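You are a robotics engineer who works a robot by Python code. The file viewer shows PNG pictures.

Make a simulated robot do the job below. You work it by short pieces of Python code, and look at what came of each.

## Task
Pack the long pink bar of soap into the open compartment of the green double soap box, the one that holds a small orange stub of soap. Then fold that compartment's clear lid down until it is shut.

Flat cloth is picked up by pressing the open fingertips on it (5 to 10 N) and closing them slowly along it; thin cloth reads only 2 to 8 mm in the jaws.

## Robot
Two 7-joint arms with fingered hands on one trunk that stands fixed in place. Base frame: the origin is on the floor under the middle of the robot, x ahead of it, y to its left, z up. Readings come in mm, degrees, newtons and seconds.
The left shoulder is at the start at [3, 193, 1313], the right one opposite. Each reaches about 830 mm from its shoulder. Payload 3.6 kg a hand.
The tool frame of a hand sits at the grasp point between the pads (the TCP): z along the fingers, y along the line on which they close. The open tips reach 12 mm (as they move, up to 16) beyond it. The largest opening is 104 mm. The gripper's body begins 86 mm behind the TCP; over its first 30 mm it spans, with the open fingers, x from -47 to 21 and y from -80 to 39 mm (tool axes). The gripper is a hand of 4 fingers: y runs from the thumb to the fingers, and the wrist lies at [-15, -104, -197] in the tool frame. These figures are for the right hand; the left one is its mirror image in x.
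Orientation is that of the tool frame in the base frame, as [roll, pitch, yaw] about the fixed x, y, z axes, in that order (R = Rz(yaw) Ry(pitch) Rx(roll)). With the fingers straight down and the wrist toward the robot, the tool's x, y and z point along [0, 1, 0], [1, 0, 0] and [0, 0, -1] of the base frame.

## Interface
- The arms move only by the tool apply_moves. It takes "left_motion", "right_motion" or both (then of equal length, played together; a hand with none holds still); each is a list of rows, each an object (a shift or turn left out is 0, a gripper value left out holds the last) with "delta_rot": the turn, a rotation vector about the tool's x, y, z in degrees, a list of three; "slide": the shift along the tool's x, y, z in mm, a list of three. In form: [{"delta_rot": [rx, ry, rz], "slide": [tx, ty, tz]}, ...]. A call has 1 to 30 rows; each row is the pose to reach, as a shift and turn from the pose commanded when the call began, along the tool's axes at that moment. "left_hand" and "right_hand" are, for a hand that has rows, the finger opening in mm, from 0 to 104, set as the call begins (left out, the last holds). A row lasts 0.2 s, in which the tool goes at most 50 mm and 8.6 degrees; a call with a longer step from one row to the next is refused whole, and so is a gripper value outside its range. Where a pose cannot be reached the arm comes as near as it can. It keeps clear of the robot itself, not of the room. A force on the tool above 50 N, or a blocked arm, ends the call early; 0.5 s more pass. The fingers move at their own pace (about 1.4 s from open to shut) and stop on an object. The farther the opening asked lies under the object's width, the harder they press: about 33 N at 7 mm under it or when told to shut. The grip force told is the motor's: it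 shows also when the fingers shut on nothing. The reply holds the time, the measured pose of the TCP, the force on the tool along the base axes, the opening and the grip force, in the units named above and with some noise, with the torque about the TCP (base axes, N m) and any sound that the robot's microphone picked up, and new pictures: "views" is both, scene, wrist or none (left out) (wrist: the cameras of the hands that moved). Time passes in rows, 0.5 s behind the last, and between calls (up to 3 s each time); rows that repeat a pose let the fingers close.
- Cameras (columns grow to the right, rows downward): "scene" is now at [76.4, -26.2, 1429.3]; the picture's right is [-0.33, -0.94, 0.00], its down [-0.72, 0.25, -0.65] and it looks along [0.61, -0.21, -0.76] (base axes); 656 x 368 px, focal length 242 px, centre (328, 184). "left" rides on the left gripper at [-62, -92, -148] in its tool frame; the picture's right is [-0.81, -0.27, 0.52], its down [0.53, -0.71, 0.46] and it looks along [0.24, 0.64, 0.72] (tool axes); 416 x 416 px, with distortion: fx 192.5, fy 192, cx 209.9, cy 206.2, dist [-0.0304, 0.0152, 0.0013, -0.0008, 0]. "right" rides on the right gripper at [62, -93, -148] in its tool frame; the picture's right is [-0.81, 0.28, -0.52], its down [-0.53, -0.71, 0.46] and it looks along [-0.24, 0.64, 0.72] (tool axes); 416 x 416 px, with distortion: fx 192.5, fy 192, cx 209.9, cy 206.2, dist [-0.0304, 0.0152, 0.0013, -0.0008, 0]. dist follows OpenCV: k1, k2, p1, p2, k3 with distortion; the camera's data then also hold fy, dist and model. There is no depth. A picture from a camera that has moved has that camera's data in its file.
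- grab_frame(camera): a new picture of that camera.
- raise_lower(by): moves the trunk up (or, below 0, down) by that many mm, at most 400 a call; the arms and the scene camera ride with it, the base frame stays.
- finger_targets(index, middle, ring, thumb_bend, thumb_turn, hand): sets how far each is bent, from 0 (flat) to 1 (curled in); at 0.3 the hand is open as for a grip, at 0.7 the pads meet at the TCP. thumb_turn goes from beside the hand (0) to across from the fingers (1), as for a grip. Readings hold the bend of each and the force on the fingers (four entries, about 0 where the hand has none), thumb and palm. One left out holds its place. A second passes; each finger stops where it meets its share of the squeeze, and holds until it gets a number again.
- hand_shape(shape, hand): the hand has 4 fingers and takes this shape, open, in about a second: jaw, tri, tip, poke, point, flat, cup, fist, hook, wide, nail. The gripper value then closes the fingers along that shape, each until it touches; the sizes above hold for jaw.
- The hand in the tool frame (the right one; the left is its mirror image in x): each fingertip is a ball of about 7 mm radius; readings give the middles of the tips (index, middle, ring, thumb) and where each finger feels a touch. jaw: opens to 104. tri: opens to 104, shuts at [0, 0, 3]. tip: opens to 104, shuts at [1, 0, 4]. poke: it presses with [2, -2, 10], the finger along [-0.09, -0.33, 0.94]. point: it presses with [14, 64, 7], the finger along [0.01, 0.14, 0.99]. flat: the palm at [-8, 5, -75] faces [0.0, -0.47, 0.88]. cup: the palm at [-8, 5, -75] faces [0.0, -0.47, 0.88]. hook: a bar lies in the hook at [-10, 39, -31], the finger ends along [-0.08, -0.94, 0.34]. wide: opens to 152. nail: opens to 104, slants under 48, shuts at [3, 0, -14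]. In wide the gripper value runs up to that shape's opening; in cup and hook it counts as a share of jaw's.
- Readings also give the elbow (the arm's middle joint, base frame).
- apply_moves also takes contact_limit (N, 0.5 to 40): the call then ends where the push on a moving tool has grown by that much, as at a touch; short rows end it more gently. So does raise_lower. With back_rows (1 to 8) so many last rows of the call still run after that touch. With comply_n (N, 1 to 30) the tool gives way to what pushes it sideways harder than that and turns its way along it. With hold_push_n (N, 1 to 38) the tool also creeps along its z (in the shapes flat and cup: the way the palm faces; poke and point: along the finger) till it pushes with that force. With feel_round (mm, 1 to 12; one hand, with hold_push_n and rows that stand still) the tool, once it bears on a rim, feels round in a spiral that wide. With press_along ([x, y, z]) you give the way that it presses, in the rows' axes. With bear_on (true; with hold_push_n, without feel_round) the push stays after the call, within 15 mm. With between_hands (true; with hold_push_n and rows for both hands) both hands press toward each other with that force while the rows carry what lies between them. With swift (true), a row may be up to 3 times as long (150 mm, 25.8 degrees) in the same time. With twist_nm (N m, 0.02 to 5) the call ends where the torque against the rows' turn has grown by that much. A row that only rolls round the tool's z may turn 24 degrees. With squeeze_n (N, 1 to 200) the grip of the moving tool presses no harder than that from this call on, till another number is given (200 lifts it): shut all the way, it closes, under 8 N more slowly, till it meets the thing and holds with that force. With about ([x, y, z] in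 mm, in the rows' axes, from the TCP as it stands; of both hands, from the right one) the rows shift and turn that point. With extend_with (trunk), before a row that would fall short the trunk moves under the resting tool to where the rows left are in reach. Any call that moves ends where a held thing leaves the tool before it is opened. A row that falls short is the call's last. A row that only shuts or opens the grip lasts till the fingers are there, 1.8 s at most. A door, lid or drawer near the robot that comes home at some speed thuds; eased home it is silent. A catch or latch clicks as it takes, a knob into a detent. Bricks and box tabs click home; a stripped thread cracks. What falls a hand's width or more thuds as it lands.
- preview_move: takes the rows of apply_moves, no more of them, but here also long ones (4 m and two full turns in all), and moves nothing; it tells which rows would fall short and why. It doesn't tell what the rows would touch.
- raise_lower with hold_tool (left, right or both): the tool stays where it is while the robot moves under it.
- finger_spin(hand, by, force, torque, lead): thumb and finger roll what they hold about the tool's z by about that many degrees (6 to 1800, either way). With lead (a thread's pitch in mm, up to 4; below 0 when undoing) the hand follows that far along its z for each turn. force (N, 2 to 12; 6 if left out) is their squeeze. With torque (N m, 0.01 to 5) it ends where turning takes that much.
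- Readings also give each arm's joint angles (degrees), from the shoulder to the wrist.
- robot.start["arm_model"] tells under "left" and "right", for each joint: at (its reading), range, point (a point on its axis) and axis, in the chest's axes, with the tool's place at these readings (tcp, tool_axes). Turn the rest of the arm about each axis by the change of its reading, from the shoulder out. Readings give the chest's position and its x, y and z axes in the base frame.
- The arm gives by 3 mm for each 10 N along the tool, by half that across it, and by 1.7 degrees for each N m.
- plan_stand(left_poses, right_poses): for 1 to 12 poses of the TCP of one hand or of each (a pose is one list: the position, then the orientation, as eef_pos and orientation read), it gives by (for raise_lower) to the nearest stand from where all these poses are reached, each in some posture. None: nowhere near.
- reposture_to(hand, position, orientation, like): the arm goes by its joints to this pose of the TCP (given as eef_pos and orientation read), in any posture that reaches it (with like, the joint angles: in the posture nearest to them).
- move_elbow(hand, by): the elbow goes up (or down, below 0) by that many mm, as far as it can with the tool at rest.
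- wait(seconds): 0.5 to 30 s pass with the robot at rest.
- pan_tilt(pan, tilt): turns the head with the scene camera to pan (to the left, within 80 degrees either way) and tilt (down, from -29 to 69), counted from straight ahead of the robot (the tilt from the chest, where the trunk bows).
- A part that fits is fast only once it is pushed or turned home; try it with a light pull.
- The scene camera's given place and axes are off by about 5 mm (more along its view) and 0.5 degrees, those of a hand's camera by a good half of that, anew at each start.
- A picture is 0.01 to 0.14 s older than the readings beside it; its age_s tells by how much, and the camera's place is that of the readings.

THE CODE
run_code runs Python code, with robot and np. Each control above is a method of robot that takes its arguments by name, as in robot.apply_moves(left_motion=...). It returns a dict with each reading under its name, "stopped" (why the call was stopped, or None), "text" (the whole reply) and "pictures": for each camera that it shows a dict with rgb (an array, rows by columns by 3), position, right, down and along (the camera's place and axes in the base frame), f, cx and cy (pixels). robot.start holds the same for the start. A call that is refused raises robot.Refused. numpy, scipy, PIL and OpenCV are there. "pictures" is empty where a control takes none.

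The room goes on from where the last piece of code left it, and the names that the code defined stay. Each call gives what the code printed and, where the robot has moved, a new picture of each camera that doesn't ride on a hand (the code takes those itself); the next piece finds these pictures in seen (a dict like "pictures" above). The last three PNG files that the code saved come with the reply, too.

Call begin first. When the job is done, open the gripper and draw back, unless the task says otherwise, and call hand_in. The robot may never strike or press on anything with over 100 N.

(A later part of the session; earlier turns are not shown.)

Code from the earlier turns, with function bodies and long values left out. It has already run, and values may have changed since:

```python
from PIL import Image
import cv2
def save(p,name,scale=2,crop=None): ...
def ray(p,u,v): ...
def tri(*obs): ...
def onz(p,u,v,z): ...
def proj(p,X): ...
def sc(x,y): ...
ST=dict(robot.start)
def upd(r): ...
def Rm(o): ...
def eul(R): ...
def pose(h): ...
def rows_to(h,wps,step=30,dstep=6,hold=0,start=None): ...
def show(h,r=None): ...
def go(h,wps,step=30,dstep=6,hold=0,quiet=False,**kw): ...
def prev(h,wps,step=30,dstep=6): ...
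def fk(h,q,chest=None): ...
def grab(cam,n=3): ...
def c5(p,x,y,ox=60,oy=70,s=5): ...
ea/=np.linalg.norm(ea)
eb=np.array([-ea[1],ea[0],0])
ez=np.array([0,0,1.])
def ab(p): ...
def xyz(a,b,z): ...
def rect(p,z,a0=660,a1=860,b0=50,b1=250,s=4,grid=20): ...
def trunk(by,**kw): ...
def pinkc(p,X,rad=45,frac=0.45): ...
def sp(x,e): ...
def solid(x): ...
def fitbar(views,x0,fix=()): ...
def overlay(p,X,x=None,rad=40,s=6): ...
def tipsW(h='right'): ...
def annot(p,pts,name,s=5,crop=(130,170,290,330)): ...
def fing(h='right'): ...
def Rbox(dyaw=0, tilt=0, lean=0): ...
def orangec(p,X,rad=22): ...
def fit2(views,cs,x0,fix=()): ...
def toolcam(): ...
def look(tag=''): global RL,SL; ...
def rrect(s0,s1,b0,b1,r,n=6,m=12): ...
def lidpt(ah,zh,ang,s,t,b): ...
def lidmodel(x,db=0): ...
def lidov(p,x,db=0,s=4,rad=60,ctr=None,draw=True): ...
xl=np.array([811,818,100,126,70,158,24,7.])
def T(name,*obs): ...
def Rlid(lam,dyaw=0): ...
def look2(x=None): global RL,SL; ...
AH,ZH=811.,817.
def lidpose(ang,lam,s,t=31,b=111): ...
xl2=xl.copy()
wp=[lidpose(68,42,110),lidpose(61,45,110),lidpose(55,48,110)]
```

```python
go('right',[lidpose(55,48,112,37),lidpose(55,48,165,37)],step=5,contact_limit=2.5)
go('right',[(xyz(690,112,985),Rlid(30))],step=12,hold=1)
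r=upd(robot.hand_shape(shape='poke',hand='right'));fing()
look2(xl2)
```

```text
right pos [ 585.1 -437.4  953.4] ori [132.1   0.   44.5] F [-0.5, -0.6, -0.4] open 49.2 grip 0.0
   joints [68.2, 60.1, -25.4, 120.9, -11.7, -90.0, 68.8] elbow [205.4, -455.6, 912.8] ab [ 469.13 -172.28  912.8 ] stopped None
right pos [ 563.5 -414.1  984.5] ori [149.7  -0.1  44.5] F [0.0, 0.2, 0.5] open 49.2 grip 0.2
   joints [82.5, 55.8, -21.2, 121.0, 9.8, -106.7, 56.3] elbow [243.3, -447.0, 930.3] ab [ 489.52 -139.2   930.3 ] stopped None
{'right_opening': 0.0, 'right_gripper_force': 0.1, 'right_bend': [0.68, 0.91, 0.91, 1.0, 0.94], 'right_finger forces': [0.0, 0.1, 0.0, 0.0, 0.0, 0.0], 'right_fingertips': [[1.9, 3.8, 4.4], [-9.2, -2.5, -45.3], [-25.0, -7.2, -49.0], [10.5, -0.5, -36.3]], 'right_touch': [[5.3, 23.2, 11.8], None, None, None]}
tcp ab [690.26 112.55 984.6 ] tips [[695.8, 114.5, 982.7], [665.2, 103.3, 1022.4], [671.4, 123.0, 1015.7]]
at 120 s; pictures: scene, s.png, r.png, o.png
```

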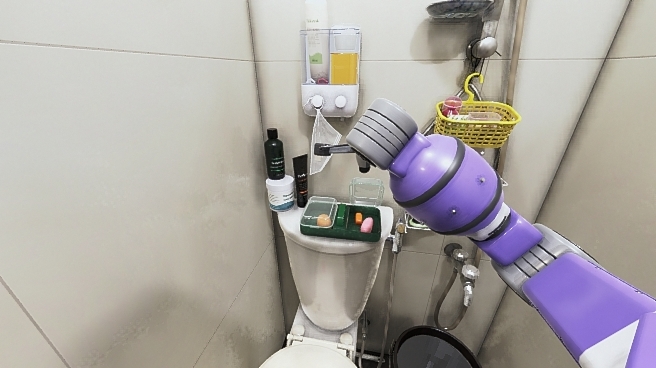

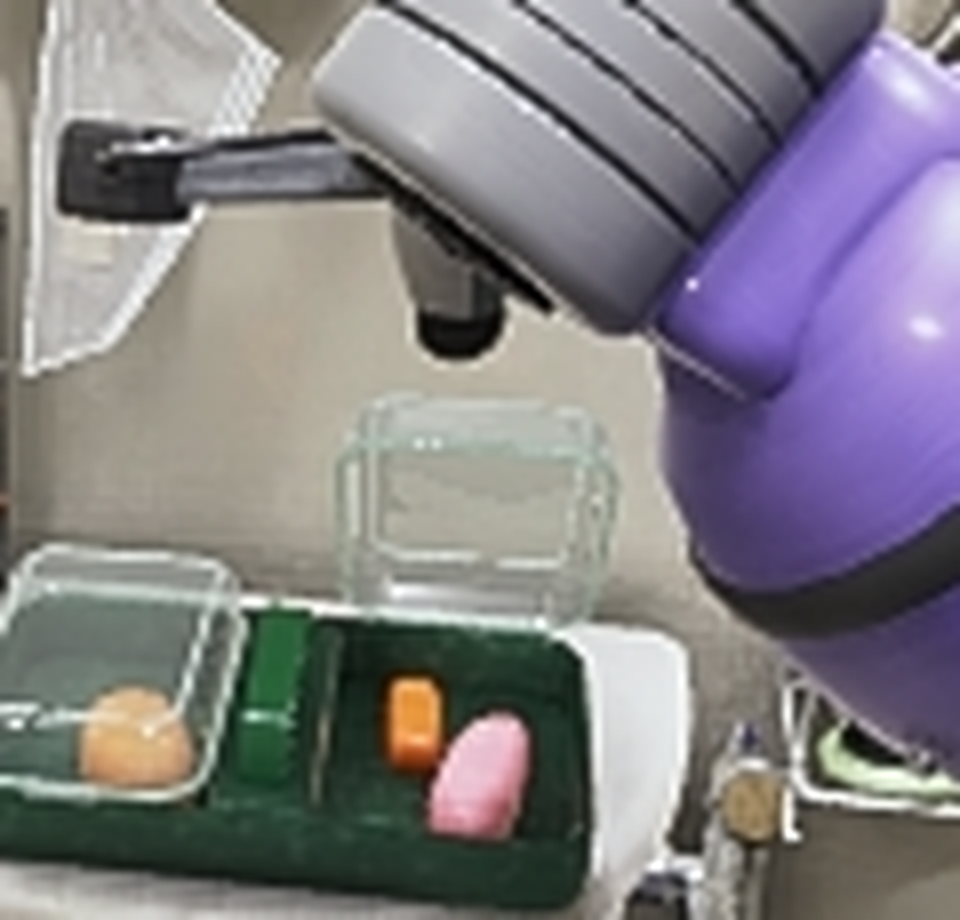

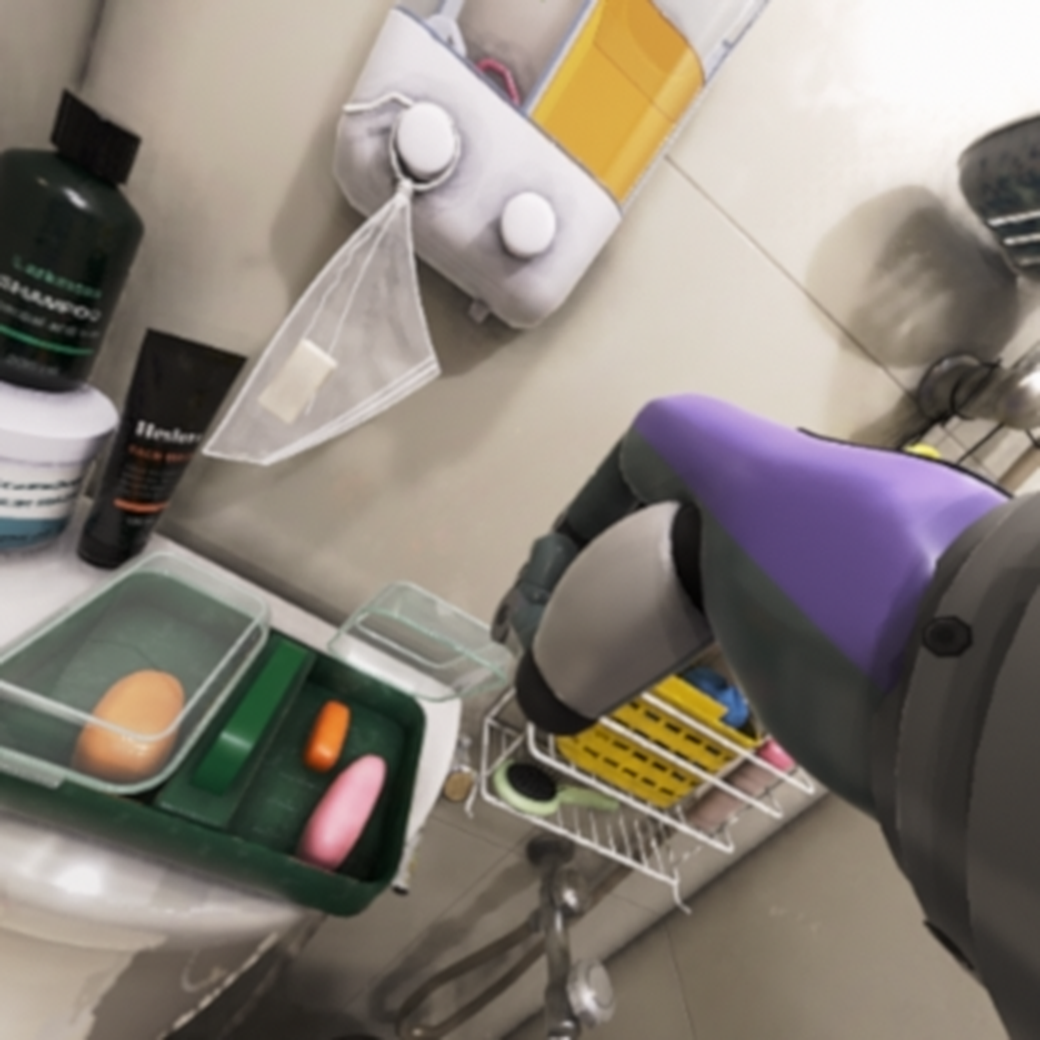

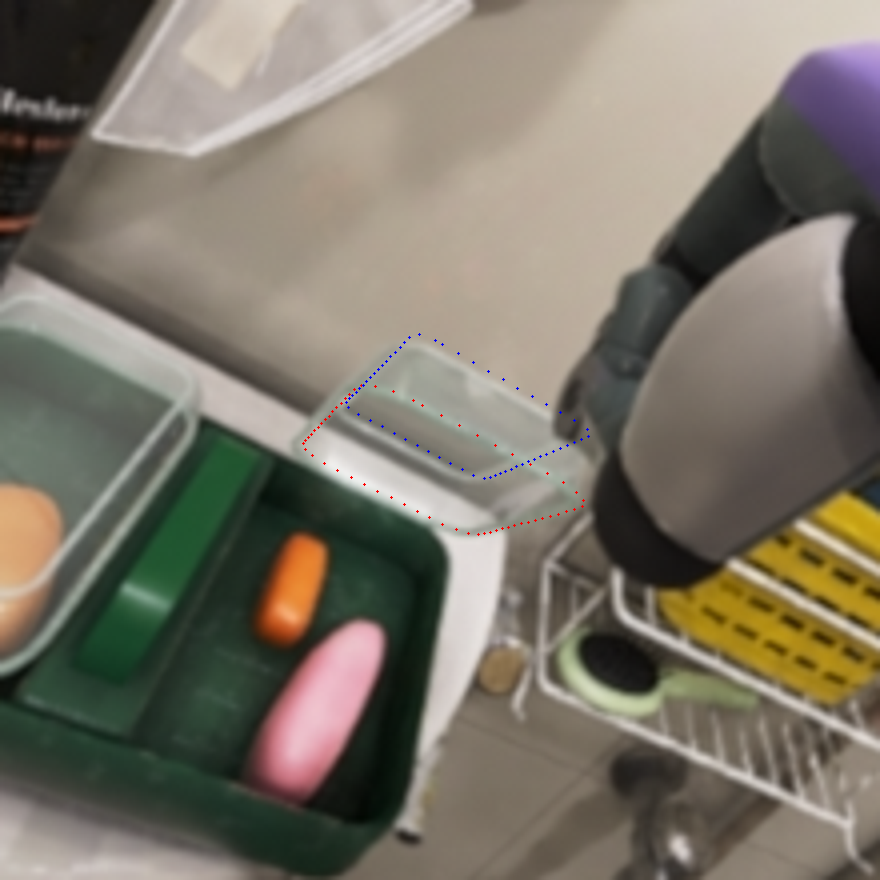

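```python
def pokepose(ang,lam,s,t=31,b=116):
    R=Rlid(lam);tip=np.array(ST['right_fingertips'])[0]
    X=lidpt(AH,ZH,ang,np.array(float(s)),np.array(float(t)),np.array(float(b)))
    return X-R@tip,R
w0=pokepose(55,15,104,42)
arc=[pokepose(a,15,s) for a,s in ((55,104),(47,104),(39,103),(31,102),(23,101),(15,100),(8,99))]
print(prev('right',[(w0[0]+[0,0,40],w0[1]),w0]+arc+[pokepose(-3,15,98)]))
go('right',[(w0[0]+[0,0,40],w0[1])],step=12)
go('right',[w0],step=5,contact_limit=3)
r=go('right',arc,step=5,hold=2,contact_limit=3)
xl2[2]=8
fing();look2(xl2);print([l for l in r['text'].split('\n') if 'sound' in l or 'heard' in l])
```

```text
every row is in reach
right fingertips at the last pose, as now bent (base frame): [[580.0, -428.0, 842.0], [559.0, -421.0, 888.0], [544.0, -429.0, 891.0], [577.0, -411.0, 880.0]]
right pos [ 629.1 -478.8  967.5] ori [165.3   0.2  44.2] F [0.6, -0.4, 0.2] open 0.0 grip 0.0
   joints [95.2, 49.4, -21.4, 88.9, 18.0, -97.8, 42.8] elbow [290.2, -423.6, 954.5] ab [505.64 -89.33 954.5 ] stopped None
right pos [ 627.3 -477.5  930.6] ori [165.1   0.   44.1] F [0.2, 0.2, -0.2] open 0.0 grip 0.1
   joints [89.0, 50.9, -21.4, 91.3, 18.3, -94.4, 46.8] elbow [272.0, -428.0, 935.9] ab [ 496.04 -105.4   935.9 ] stopped None
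right pos [ 580.3 -429.9  865.1] ori [164.6  -0.1  44.7] F [-0.2, 0.6, -0.3] open 0.0 grip 0.1
   joints [71.0, 53.6, -18.1, 109.5, 16.2, -97.2, 58.6] elbow [227.0, -437.3, 899.9] ab [ 471.18 -144.05  899.9 ] stopped None
{'right_opening': 0.0, 'right_gripper_force': 0.1, 'right_bend': [0.71, 0.93, 0.95, 1.0, 1.0], 'right_finger forces': [0.0, 0.0, 0.1, 0.1, 0.0, 0.0], 'right_fingertips': [[2.0, 0.5, 2.5], [-8.7, -4.1, -46.9], [-25.3, -7.0, -54.5], [6.6, -3.3, -40.4]], 'right_touch': [[5.3, 23.2, 11.8], None, None, None]}
tcp ab [713.23 113.42 865.1 ] tips [[714.4, 115.4, 862.8], [696.9, 104.6, 909.2], [699.3, 119.9, 903.2]]
[]
at 129 s; pictures: scene, s.png, r.png, o.png
```

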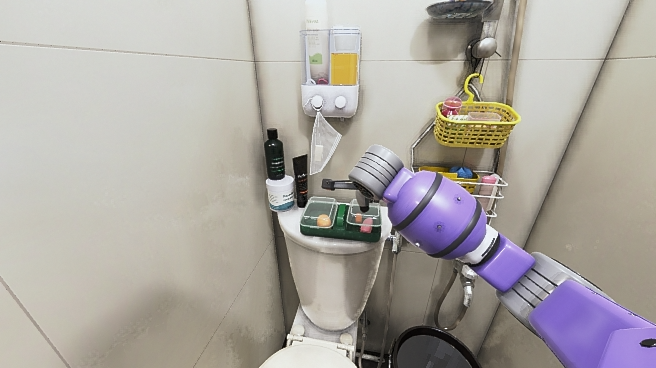

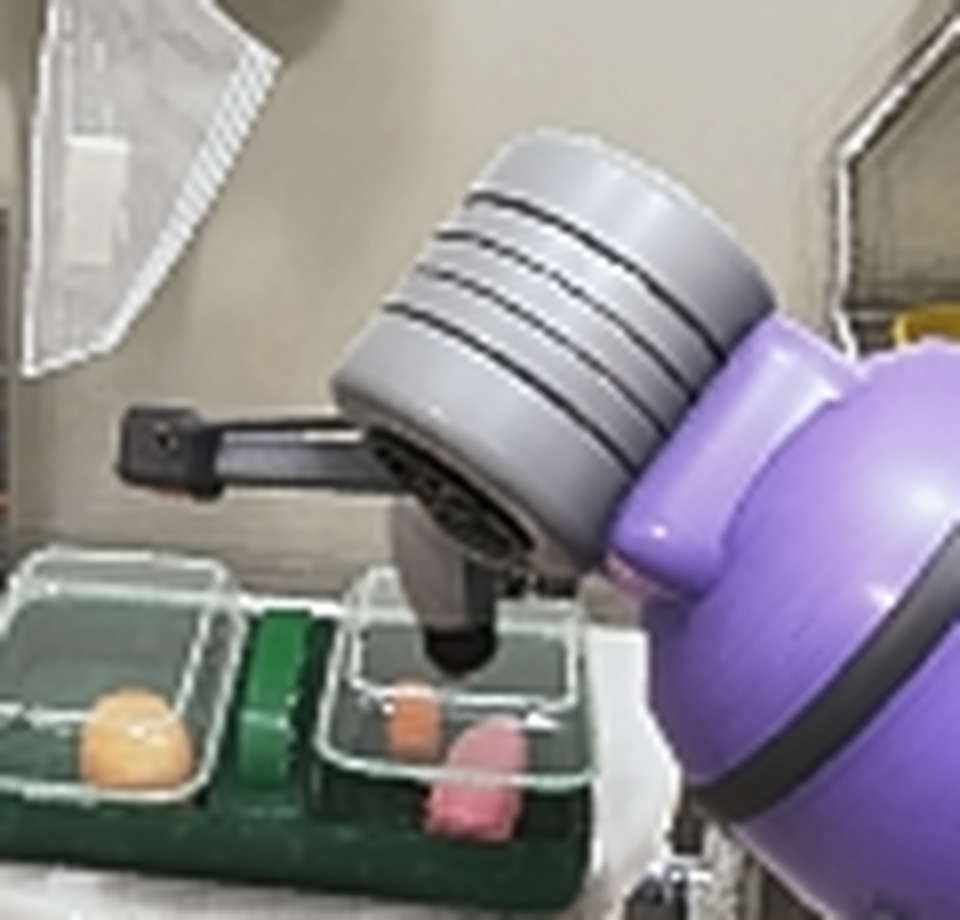

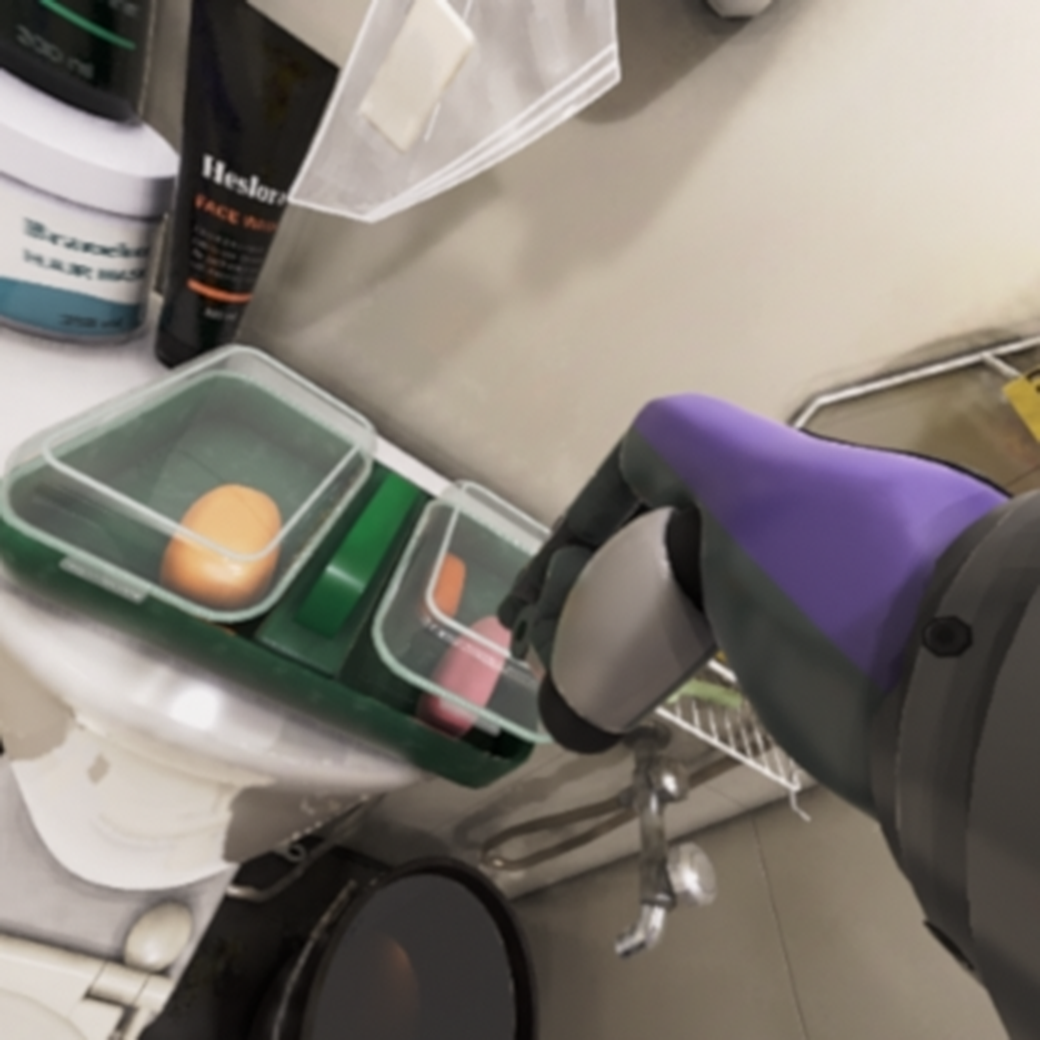

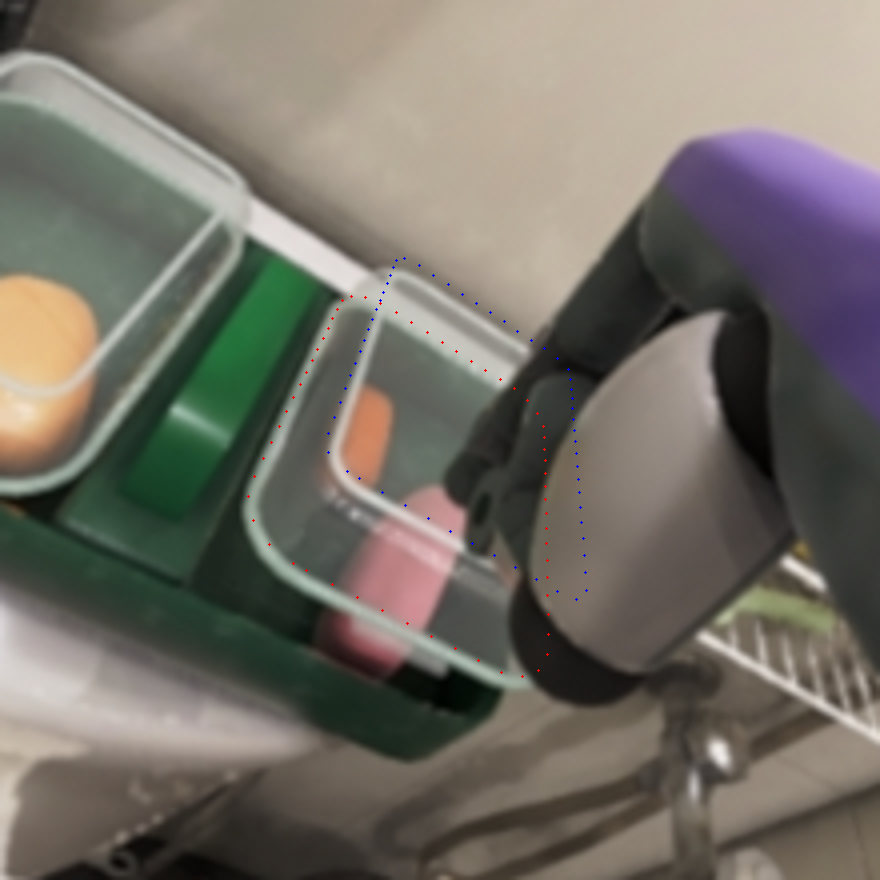

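```python
def brief(r): print([l for l in r['text'].split('\n') if not l.startswith(('left','right_','chest','trunk','head'))])
r=go('right',[pokepose(3,15,98),pokepose(-4,15,96)],step=1.5,hold=1,contact_limit=4);brief(r)
xl2[2]=0
fing();look2(xl2)
```

```text
right pos [ 578.6 -430.1  848.7] ori [165.1   0.1  44.6] F [-1.1, -0.1, 1.9] open 0.0 grip 0.0
   joints [69.0, 53.2, -18.0, 109.1, 15.5, -95.8, 59.5] elbow [223.6, -434.2, 891.2] ab [ 466.59 -144.3   891.2 ] stopped stopped in row 14 (right hand): the force on the tool changed by as much as was asked; the commanded pose now lies on the row's line, as far along as the tool got
['clock: 131.9', "right joints allow a turn about the tool's z of: [30.0, -220.0]", 'heard: thud', "stopped in row 14 (right hand): the force on the tool changed by as much as was asked; the commanded pose now lies on the row's line, as far along as the tool got"]
{'right_opening': 0.0, 'right_gripper_force': 0.0, 'right_bend': [0.71, 0.93, 0.95, 1.0, 1.0], 'right_finger forces': [1.7, 0.0, 0.0, 0.0, 0.0, 0.1], 'right_fingertips': [[2.0, 0.4, 2.7], [-8.7, -4.1, -46.9], [-25.3, -7.0, -54.5], [6.6, -3.3, -40.4]], 'right_touch': [[5.1, 1.8, 10.9], None, None, None]}
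tcp ab [712.18 112.06 848.7 ] tips [[713.3, 114.1, 846.2], [696.2, 103.4, 893.0], [698.6, 118.7, 886.9]]
at 132 s; pictures: scene, s.png, r.png, o.png
```

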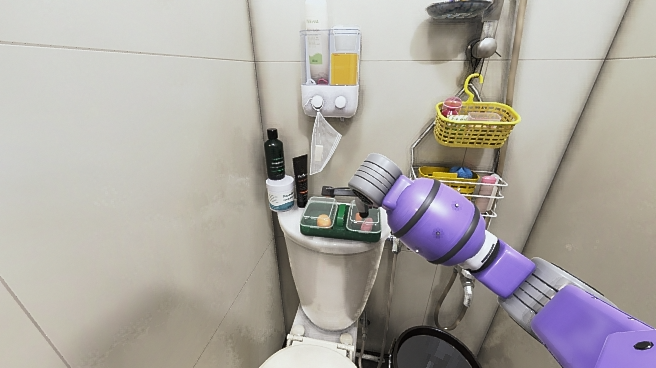

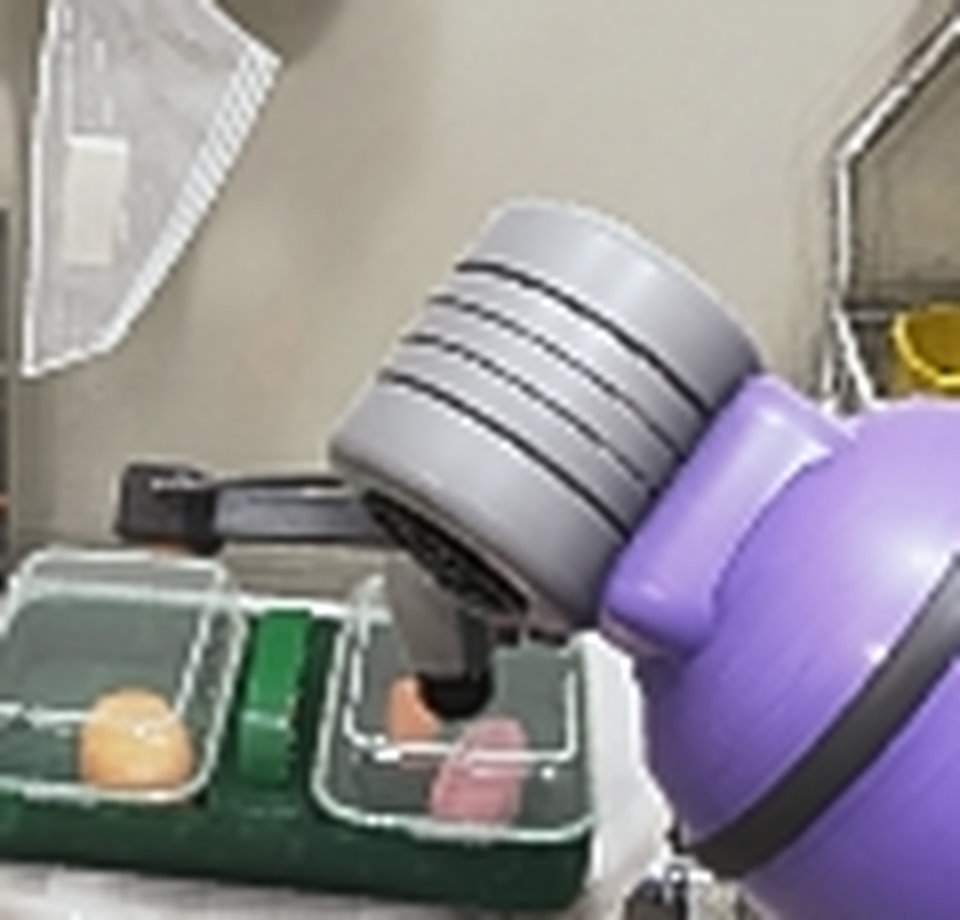

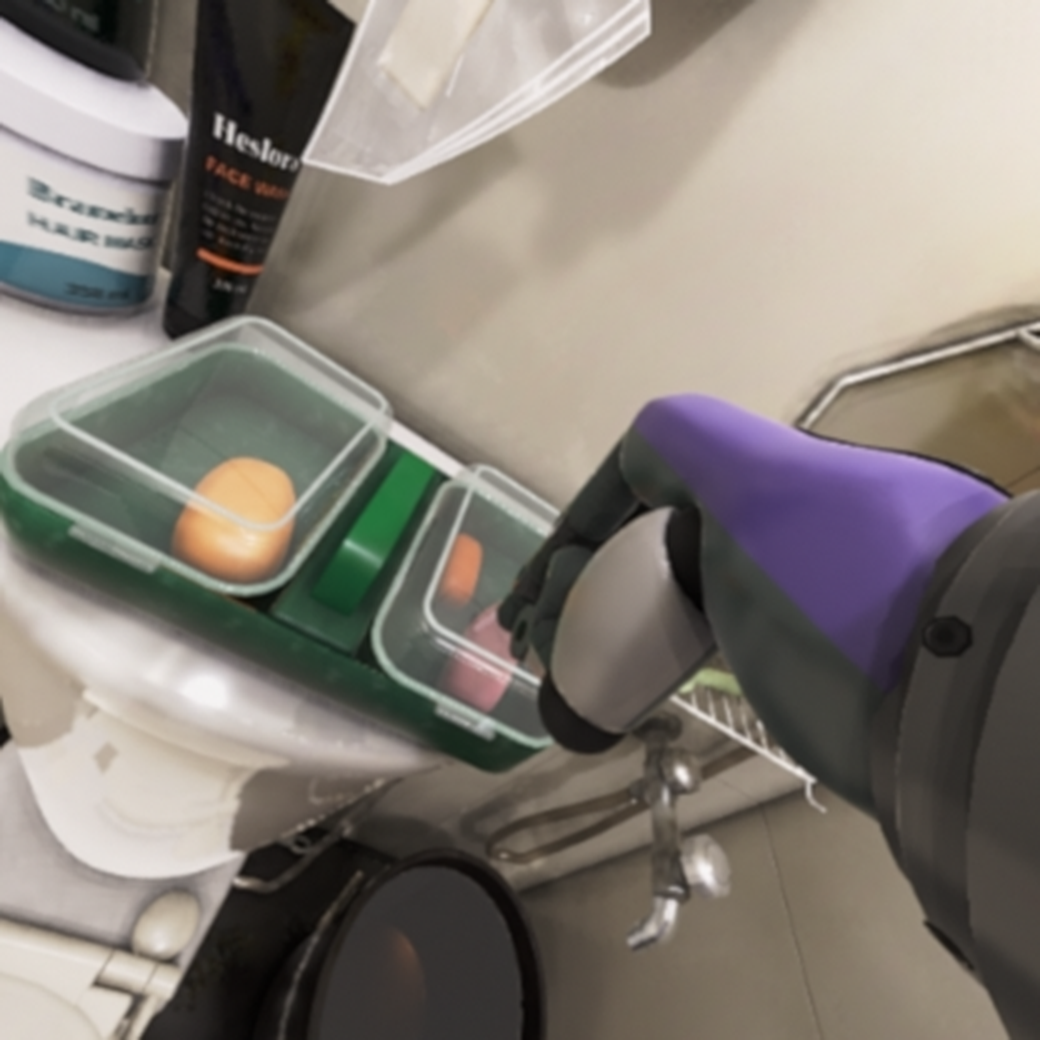

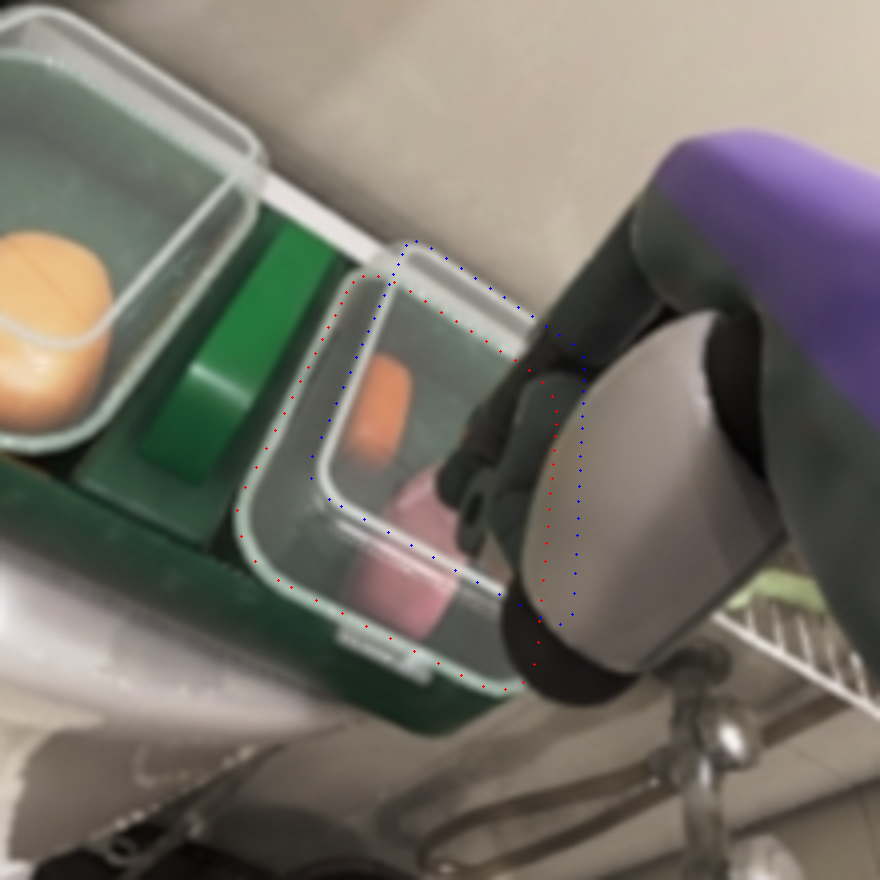

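```python
p_,R_=pose('right')
r=go('right',[(p_+[0,0,-6],None)],step=0.6,hold=2,contact_limit=7);brief(r)
fing();look2()
```

```text
right pos [ 579.2 -428.3  848.8] ori [165.1   0.1  44.6] F [-0.2, 0.0, 2.9] open 0.0 grip 0.0
   joints [68.9, 53.2, -17.9, 109.2, 15.4, -95.8, 59.5] elbow [223.6, -434.2, 891.2] ab [ 466.59 -144.3   891.2 ] stopped stopped in row 10 (right hand): the force on the tool changed by as much as was asked; the commanded pose now lies on the row's line, as far along as the tool got
['clock: 134.4', "right joints allow a turn about the tool's z of: [30.0, -220.0]", "stopped in row 10 (right hand): the force on the tool changed by as much as was asked; the commanded pose now lies on the row's line, as far along as the tool got"]
{'right_opening': 0.0, 'right_gripper_force': 0.0, 'right_bend': [0.71, 0.93, 0.95, 1.0, 1.0], 'right_finger forces': [2.8, 0.0, 0.0, 0.0, 0.0, 0.0], 'right_fingertips': [[2.3, 1.8, 3.1], [-8.7, -4.1, -46.9], [-25.3, -7.0, -54.5], [6.6, -3.3, -40.4]], 'right_touch': [[5.6, 4.8, 11.2], None, None, None]}
tcp ab [711.32 113.75 848.8 ] tips [[713.8, 116.1, 846.3], [695.3, 105.1, 893.1], [697.7, 120.4, 887.0]]
at 134 s; pictures: scene, s.png, r.png
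```

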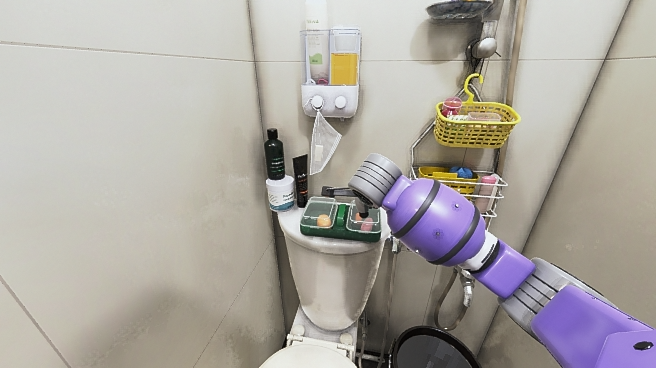

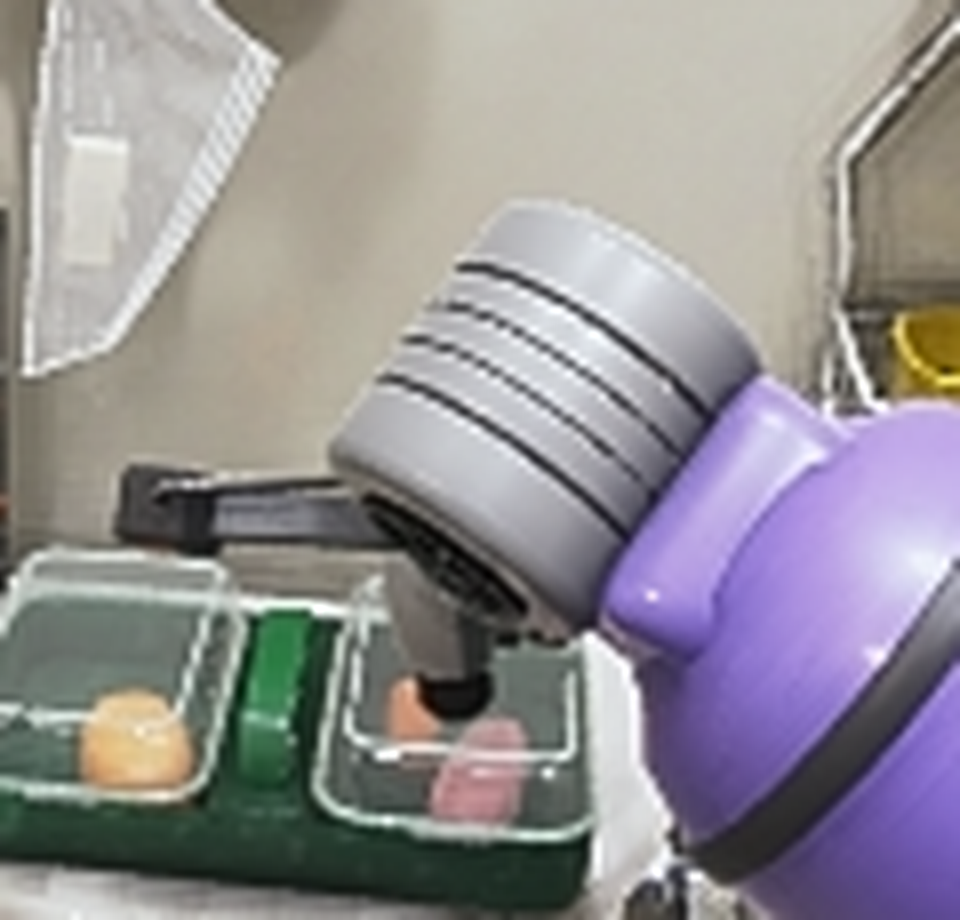

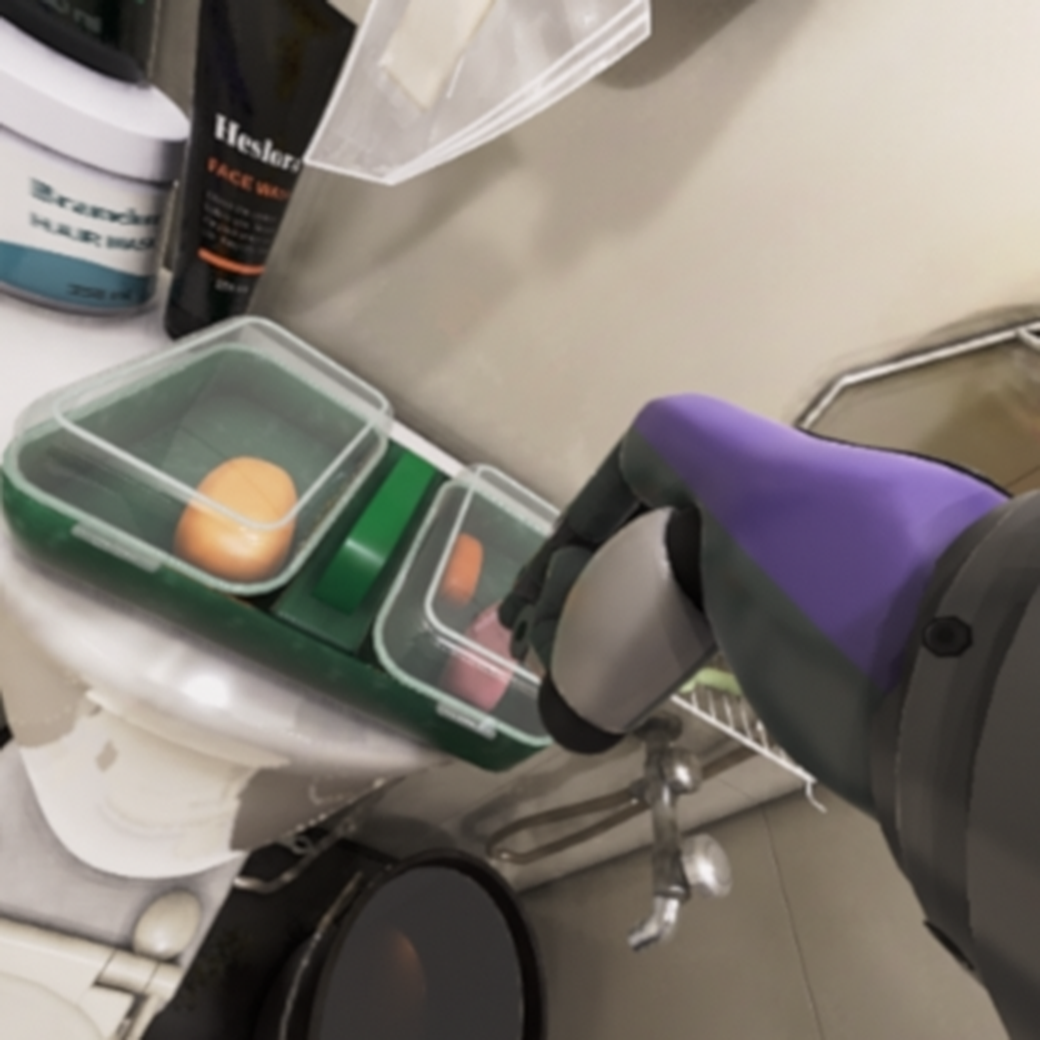

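```python
p_,R_=pose('right')
go('right',[(p_+[0,0,40],None)],step=8)
go('right',[(xyz(600,80,900),Rlid(25))],step=15)
r=upd(robot.hand_shape(shape='jaw',hand='right'))
wp=[(xyz(570,70,860),Rlid(45))]
print(prev('right',wp))
go('right',wp,step=12,hold=3,right_hand=104)
RF=grab('right',5);save(RF,'r.png',2.5)
u,v=proj(RF,xyz(700,170,820))[0];save(RF,'r2.png',6,(int(u-90),int(v-70),int(u+90),int(v+70)))
```

```text
right pos [ 578.3 -427.2  887.7] ori [165.2   0.1  44.6] F [0.2, 0.3, 0.3] open 0.0 grip 0.1
   joints [74.7, 52.9, -17.4, 109.4, 17.5, -100.6, 56.0] elbow [237.7, -435.2, 903.2] ab [ 477.17 -134.94  903.2 ] stopped None
right pos [ 478.1 -373.7  900.6] ori [154.8   0.   44.5] F [-1.3, 0.1, 0.2] open 0.0 grip 0.2
   joints [59.3, 59.4, -14.1, 140.5, 10.0, -114.1, 68.7] elbow [184.1, -456.7, 900.3] ab [ 455.   -188.26  900.3 ] stopped None
right hand would fall short: row 2, 3, 4 (row 2: joint 4 at its end (1 is at the shoulder); short by 12.0 mm and 4.0 degrees; the last pose is in reach with the trunk moved by 50.0 mm; with extend_with the robot looks for a place from which the rows are in reach)
right fingertips at the last pose, as now bent (base frame): [[484.0, -384.0, 898.0], [472.0, -396.0, 897.0], [458.0, -405.0, 898.0], [422.0, -328.0, 817.0]]
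right pos [ 471.9 -369.6  889.9] ori [149.7  -0.1  44.3] F [0.7, 0.1, 0.0] open 96.6 grip 0.0
   joints [54.6, 60.5, -17.5, 143.7, 1.2, -112.6, 72.2] elbow [171.3, -459.3, 896.6] ab [ 447.9  -199.22  896.6 ] stopped None
at 141 s; pictures: scene, r.png, r2.png
```

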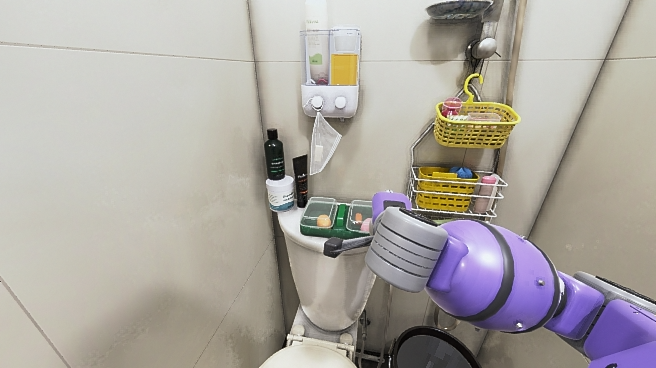

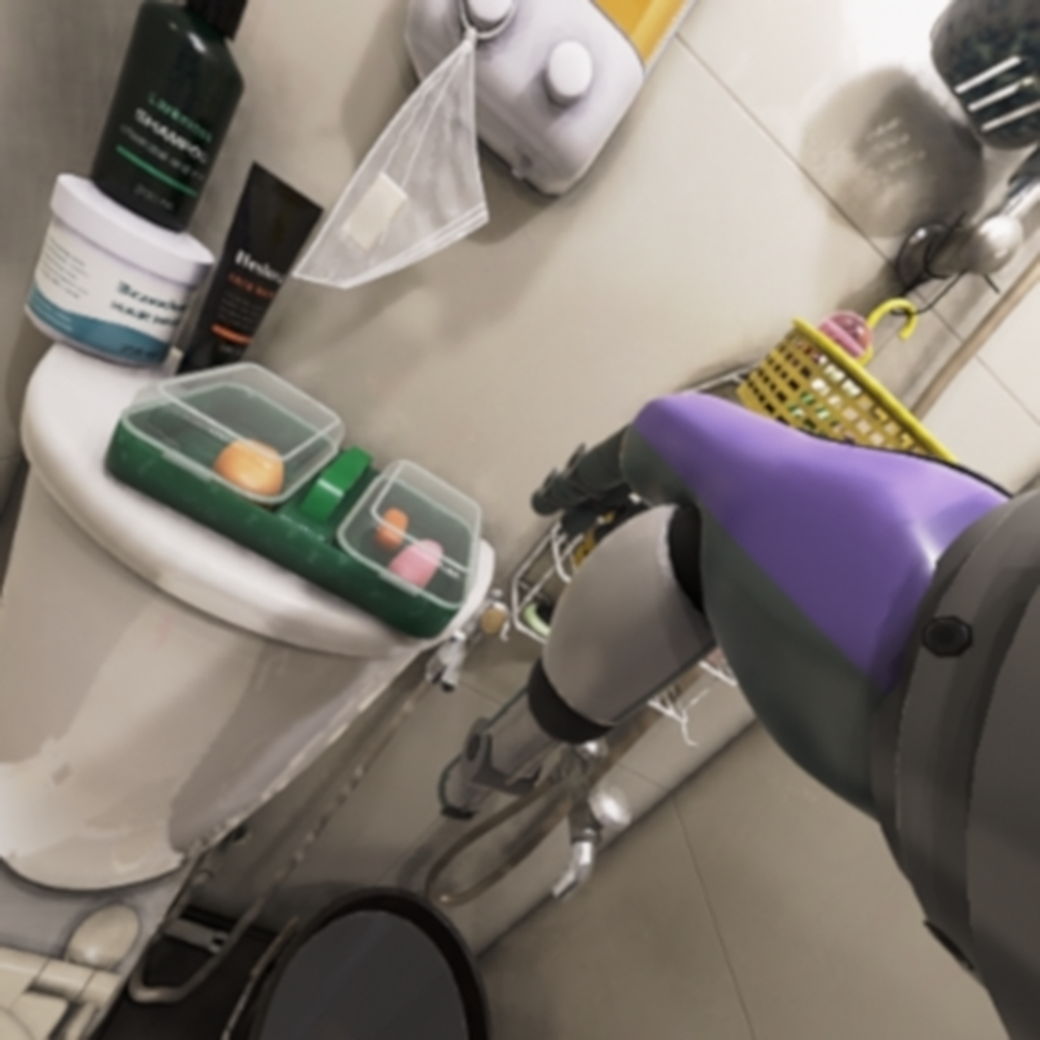

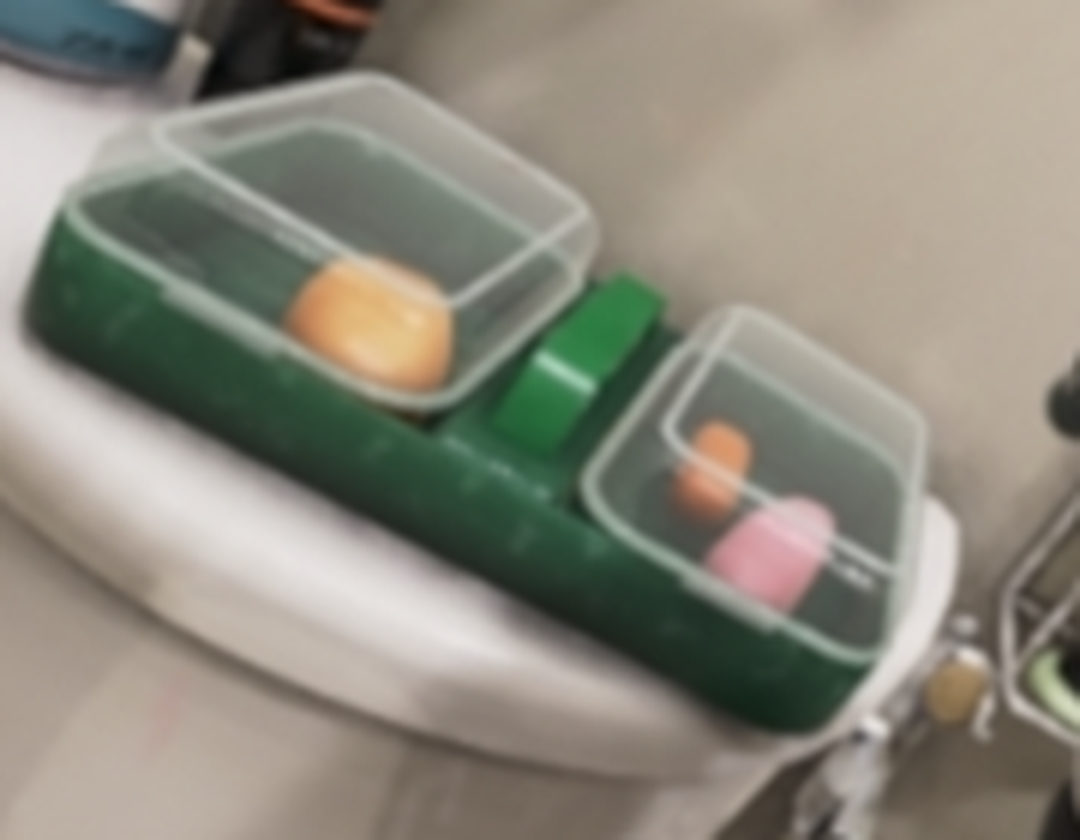

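```python
def rectfront(p,a,b0=50,b1=300,z0=775,z1=850,s=5):
    Z,B=np.meshgrid(np.arange(z1,z0,-1/s),np.arange(b1,b0,-1/s),indexing='ij')
    X=a*ea+B[...,None]*eb+Z[...,None]*ez
    uv=proj(p,X.reshape(-1,3)).reshape(Z.shape+(2,)).astype(np.float32)
    return cv2.remap(p['rgb'],uv[...,0],uv[...,1],cv2.INTER_CUBIC)
im=rectfront(RF,683).copy()
g=im.astype(float).mean(2)
for b in (275,265,215,208,145,140,92,86):
    col=g[:,int((300-b)*5)];i=np.argmax(col[140:215])+140;print(b,850-i/5)
Image.fromarray(im).save('f.png')
trunk(130)
go('right',[(xyz(540,30,1000),Rlid(10))],step=15,hold=2)
robot.pan_tilt(pan=-28,tilt=30)
SE=grab('scene');u,v=proj(SE,xyz(760,180,850))[0];save(SE,'s.png',6,(int(u-80),int(v-70),int(u+80),int(v+60)))
```

```text
275 822.0
265 814.4
215 822.0
208 822.0
145 817.2
140 816.2
92 816.4
86 816.6
chest [53.2, 0.1, 1171.2] pitch 28.6 [-397.0, 140.0] None
left pos [157.7 315.7 684.6] ori [-150.6   17.5  155.8] F [0.9, -0.4, 1.1] open 29.4 grip 0.0
   joints [-42.1, 36.6, 17.8, 128.5, -152.5, 42.0, -97.6] elbow [-150.5, 387.3, 1054.6] ab [-381.92  163.67 1054.6 ] stopped None
right pos [ 470.9 -368.7 1019.5] ori [149.3  -0.1  44.3] F [0.2, 0.0, -0.1] open 96.6 grip 0.0
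   joints [45.3, 32.6, -2.5, 139.7, -17.2, -107.8, 40.5] elbow [173.6, -363.2, 916.7] ab [ 380.88 -130.3   916.7 ] stopped None
right pos [ 416.1 -364.4 1003.8] ori [166.3   0.   44.5] F [-0.2, -0.2, -0.3] open 96.6 grip 0.1
   joints [55.6, -0.8, 21.0, 143.9, -30.3, -115.1, -4.3] elbow [238.4, -198.2, 899.3] ab [308.43  31.48 899.3 ] stopped None
at 148 s; pictures: scene, f.png, s.png
```

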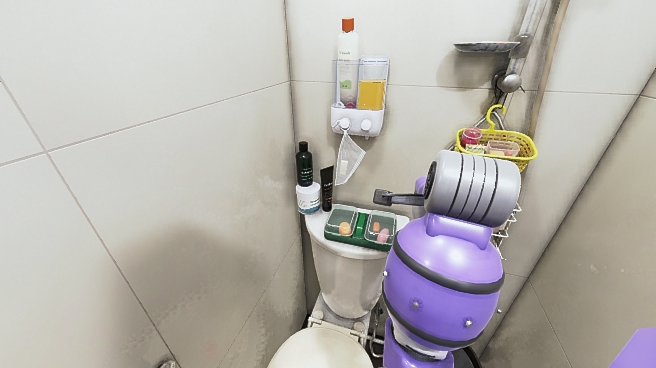

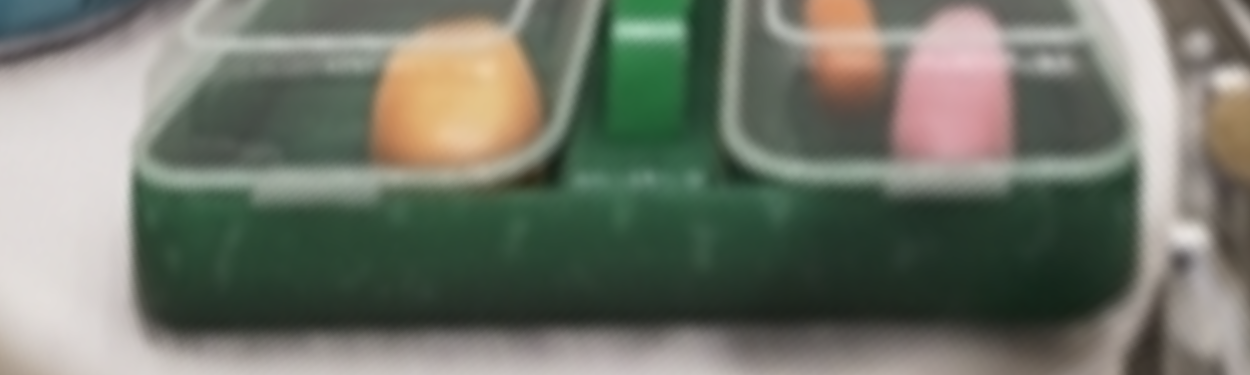

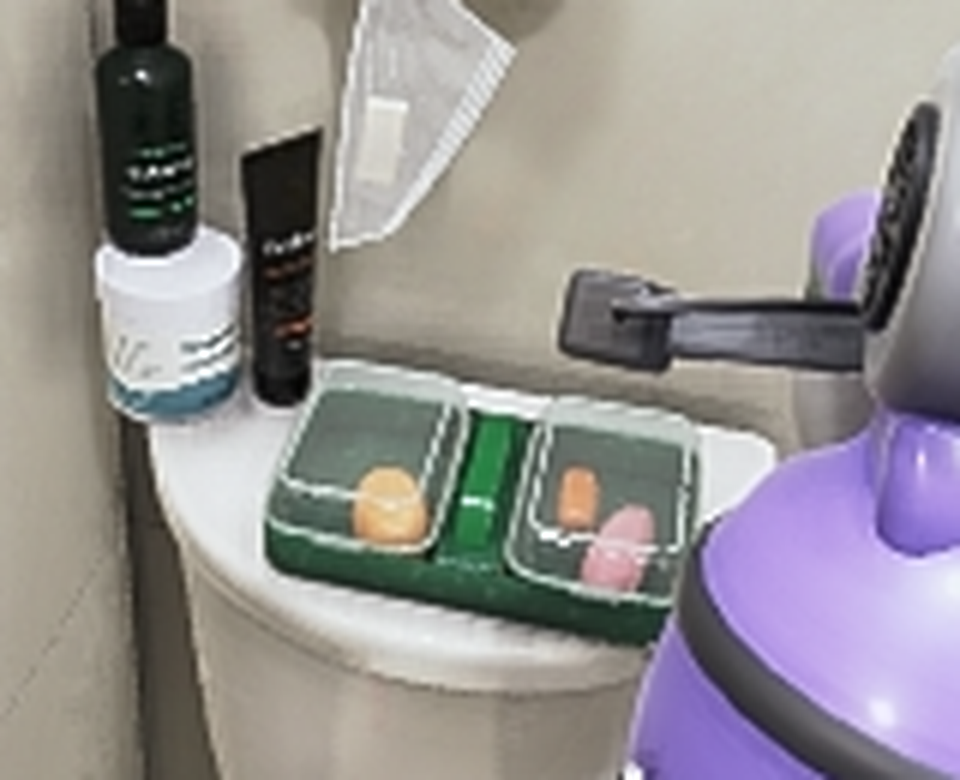

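Request:
hand_in()

```text
Handed in.
```

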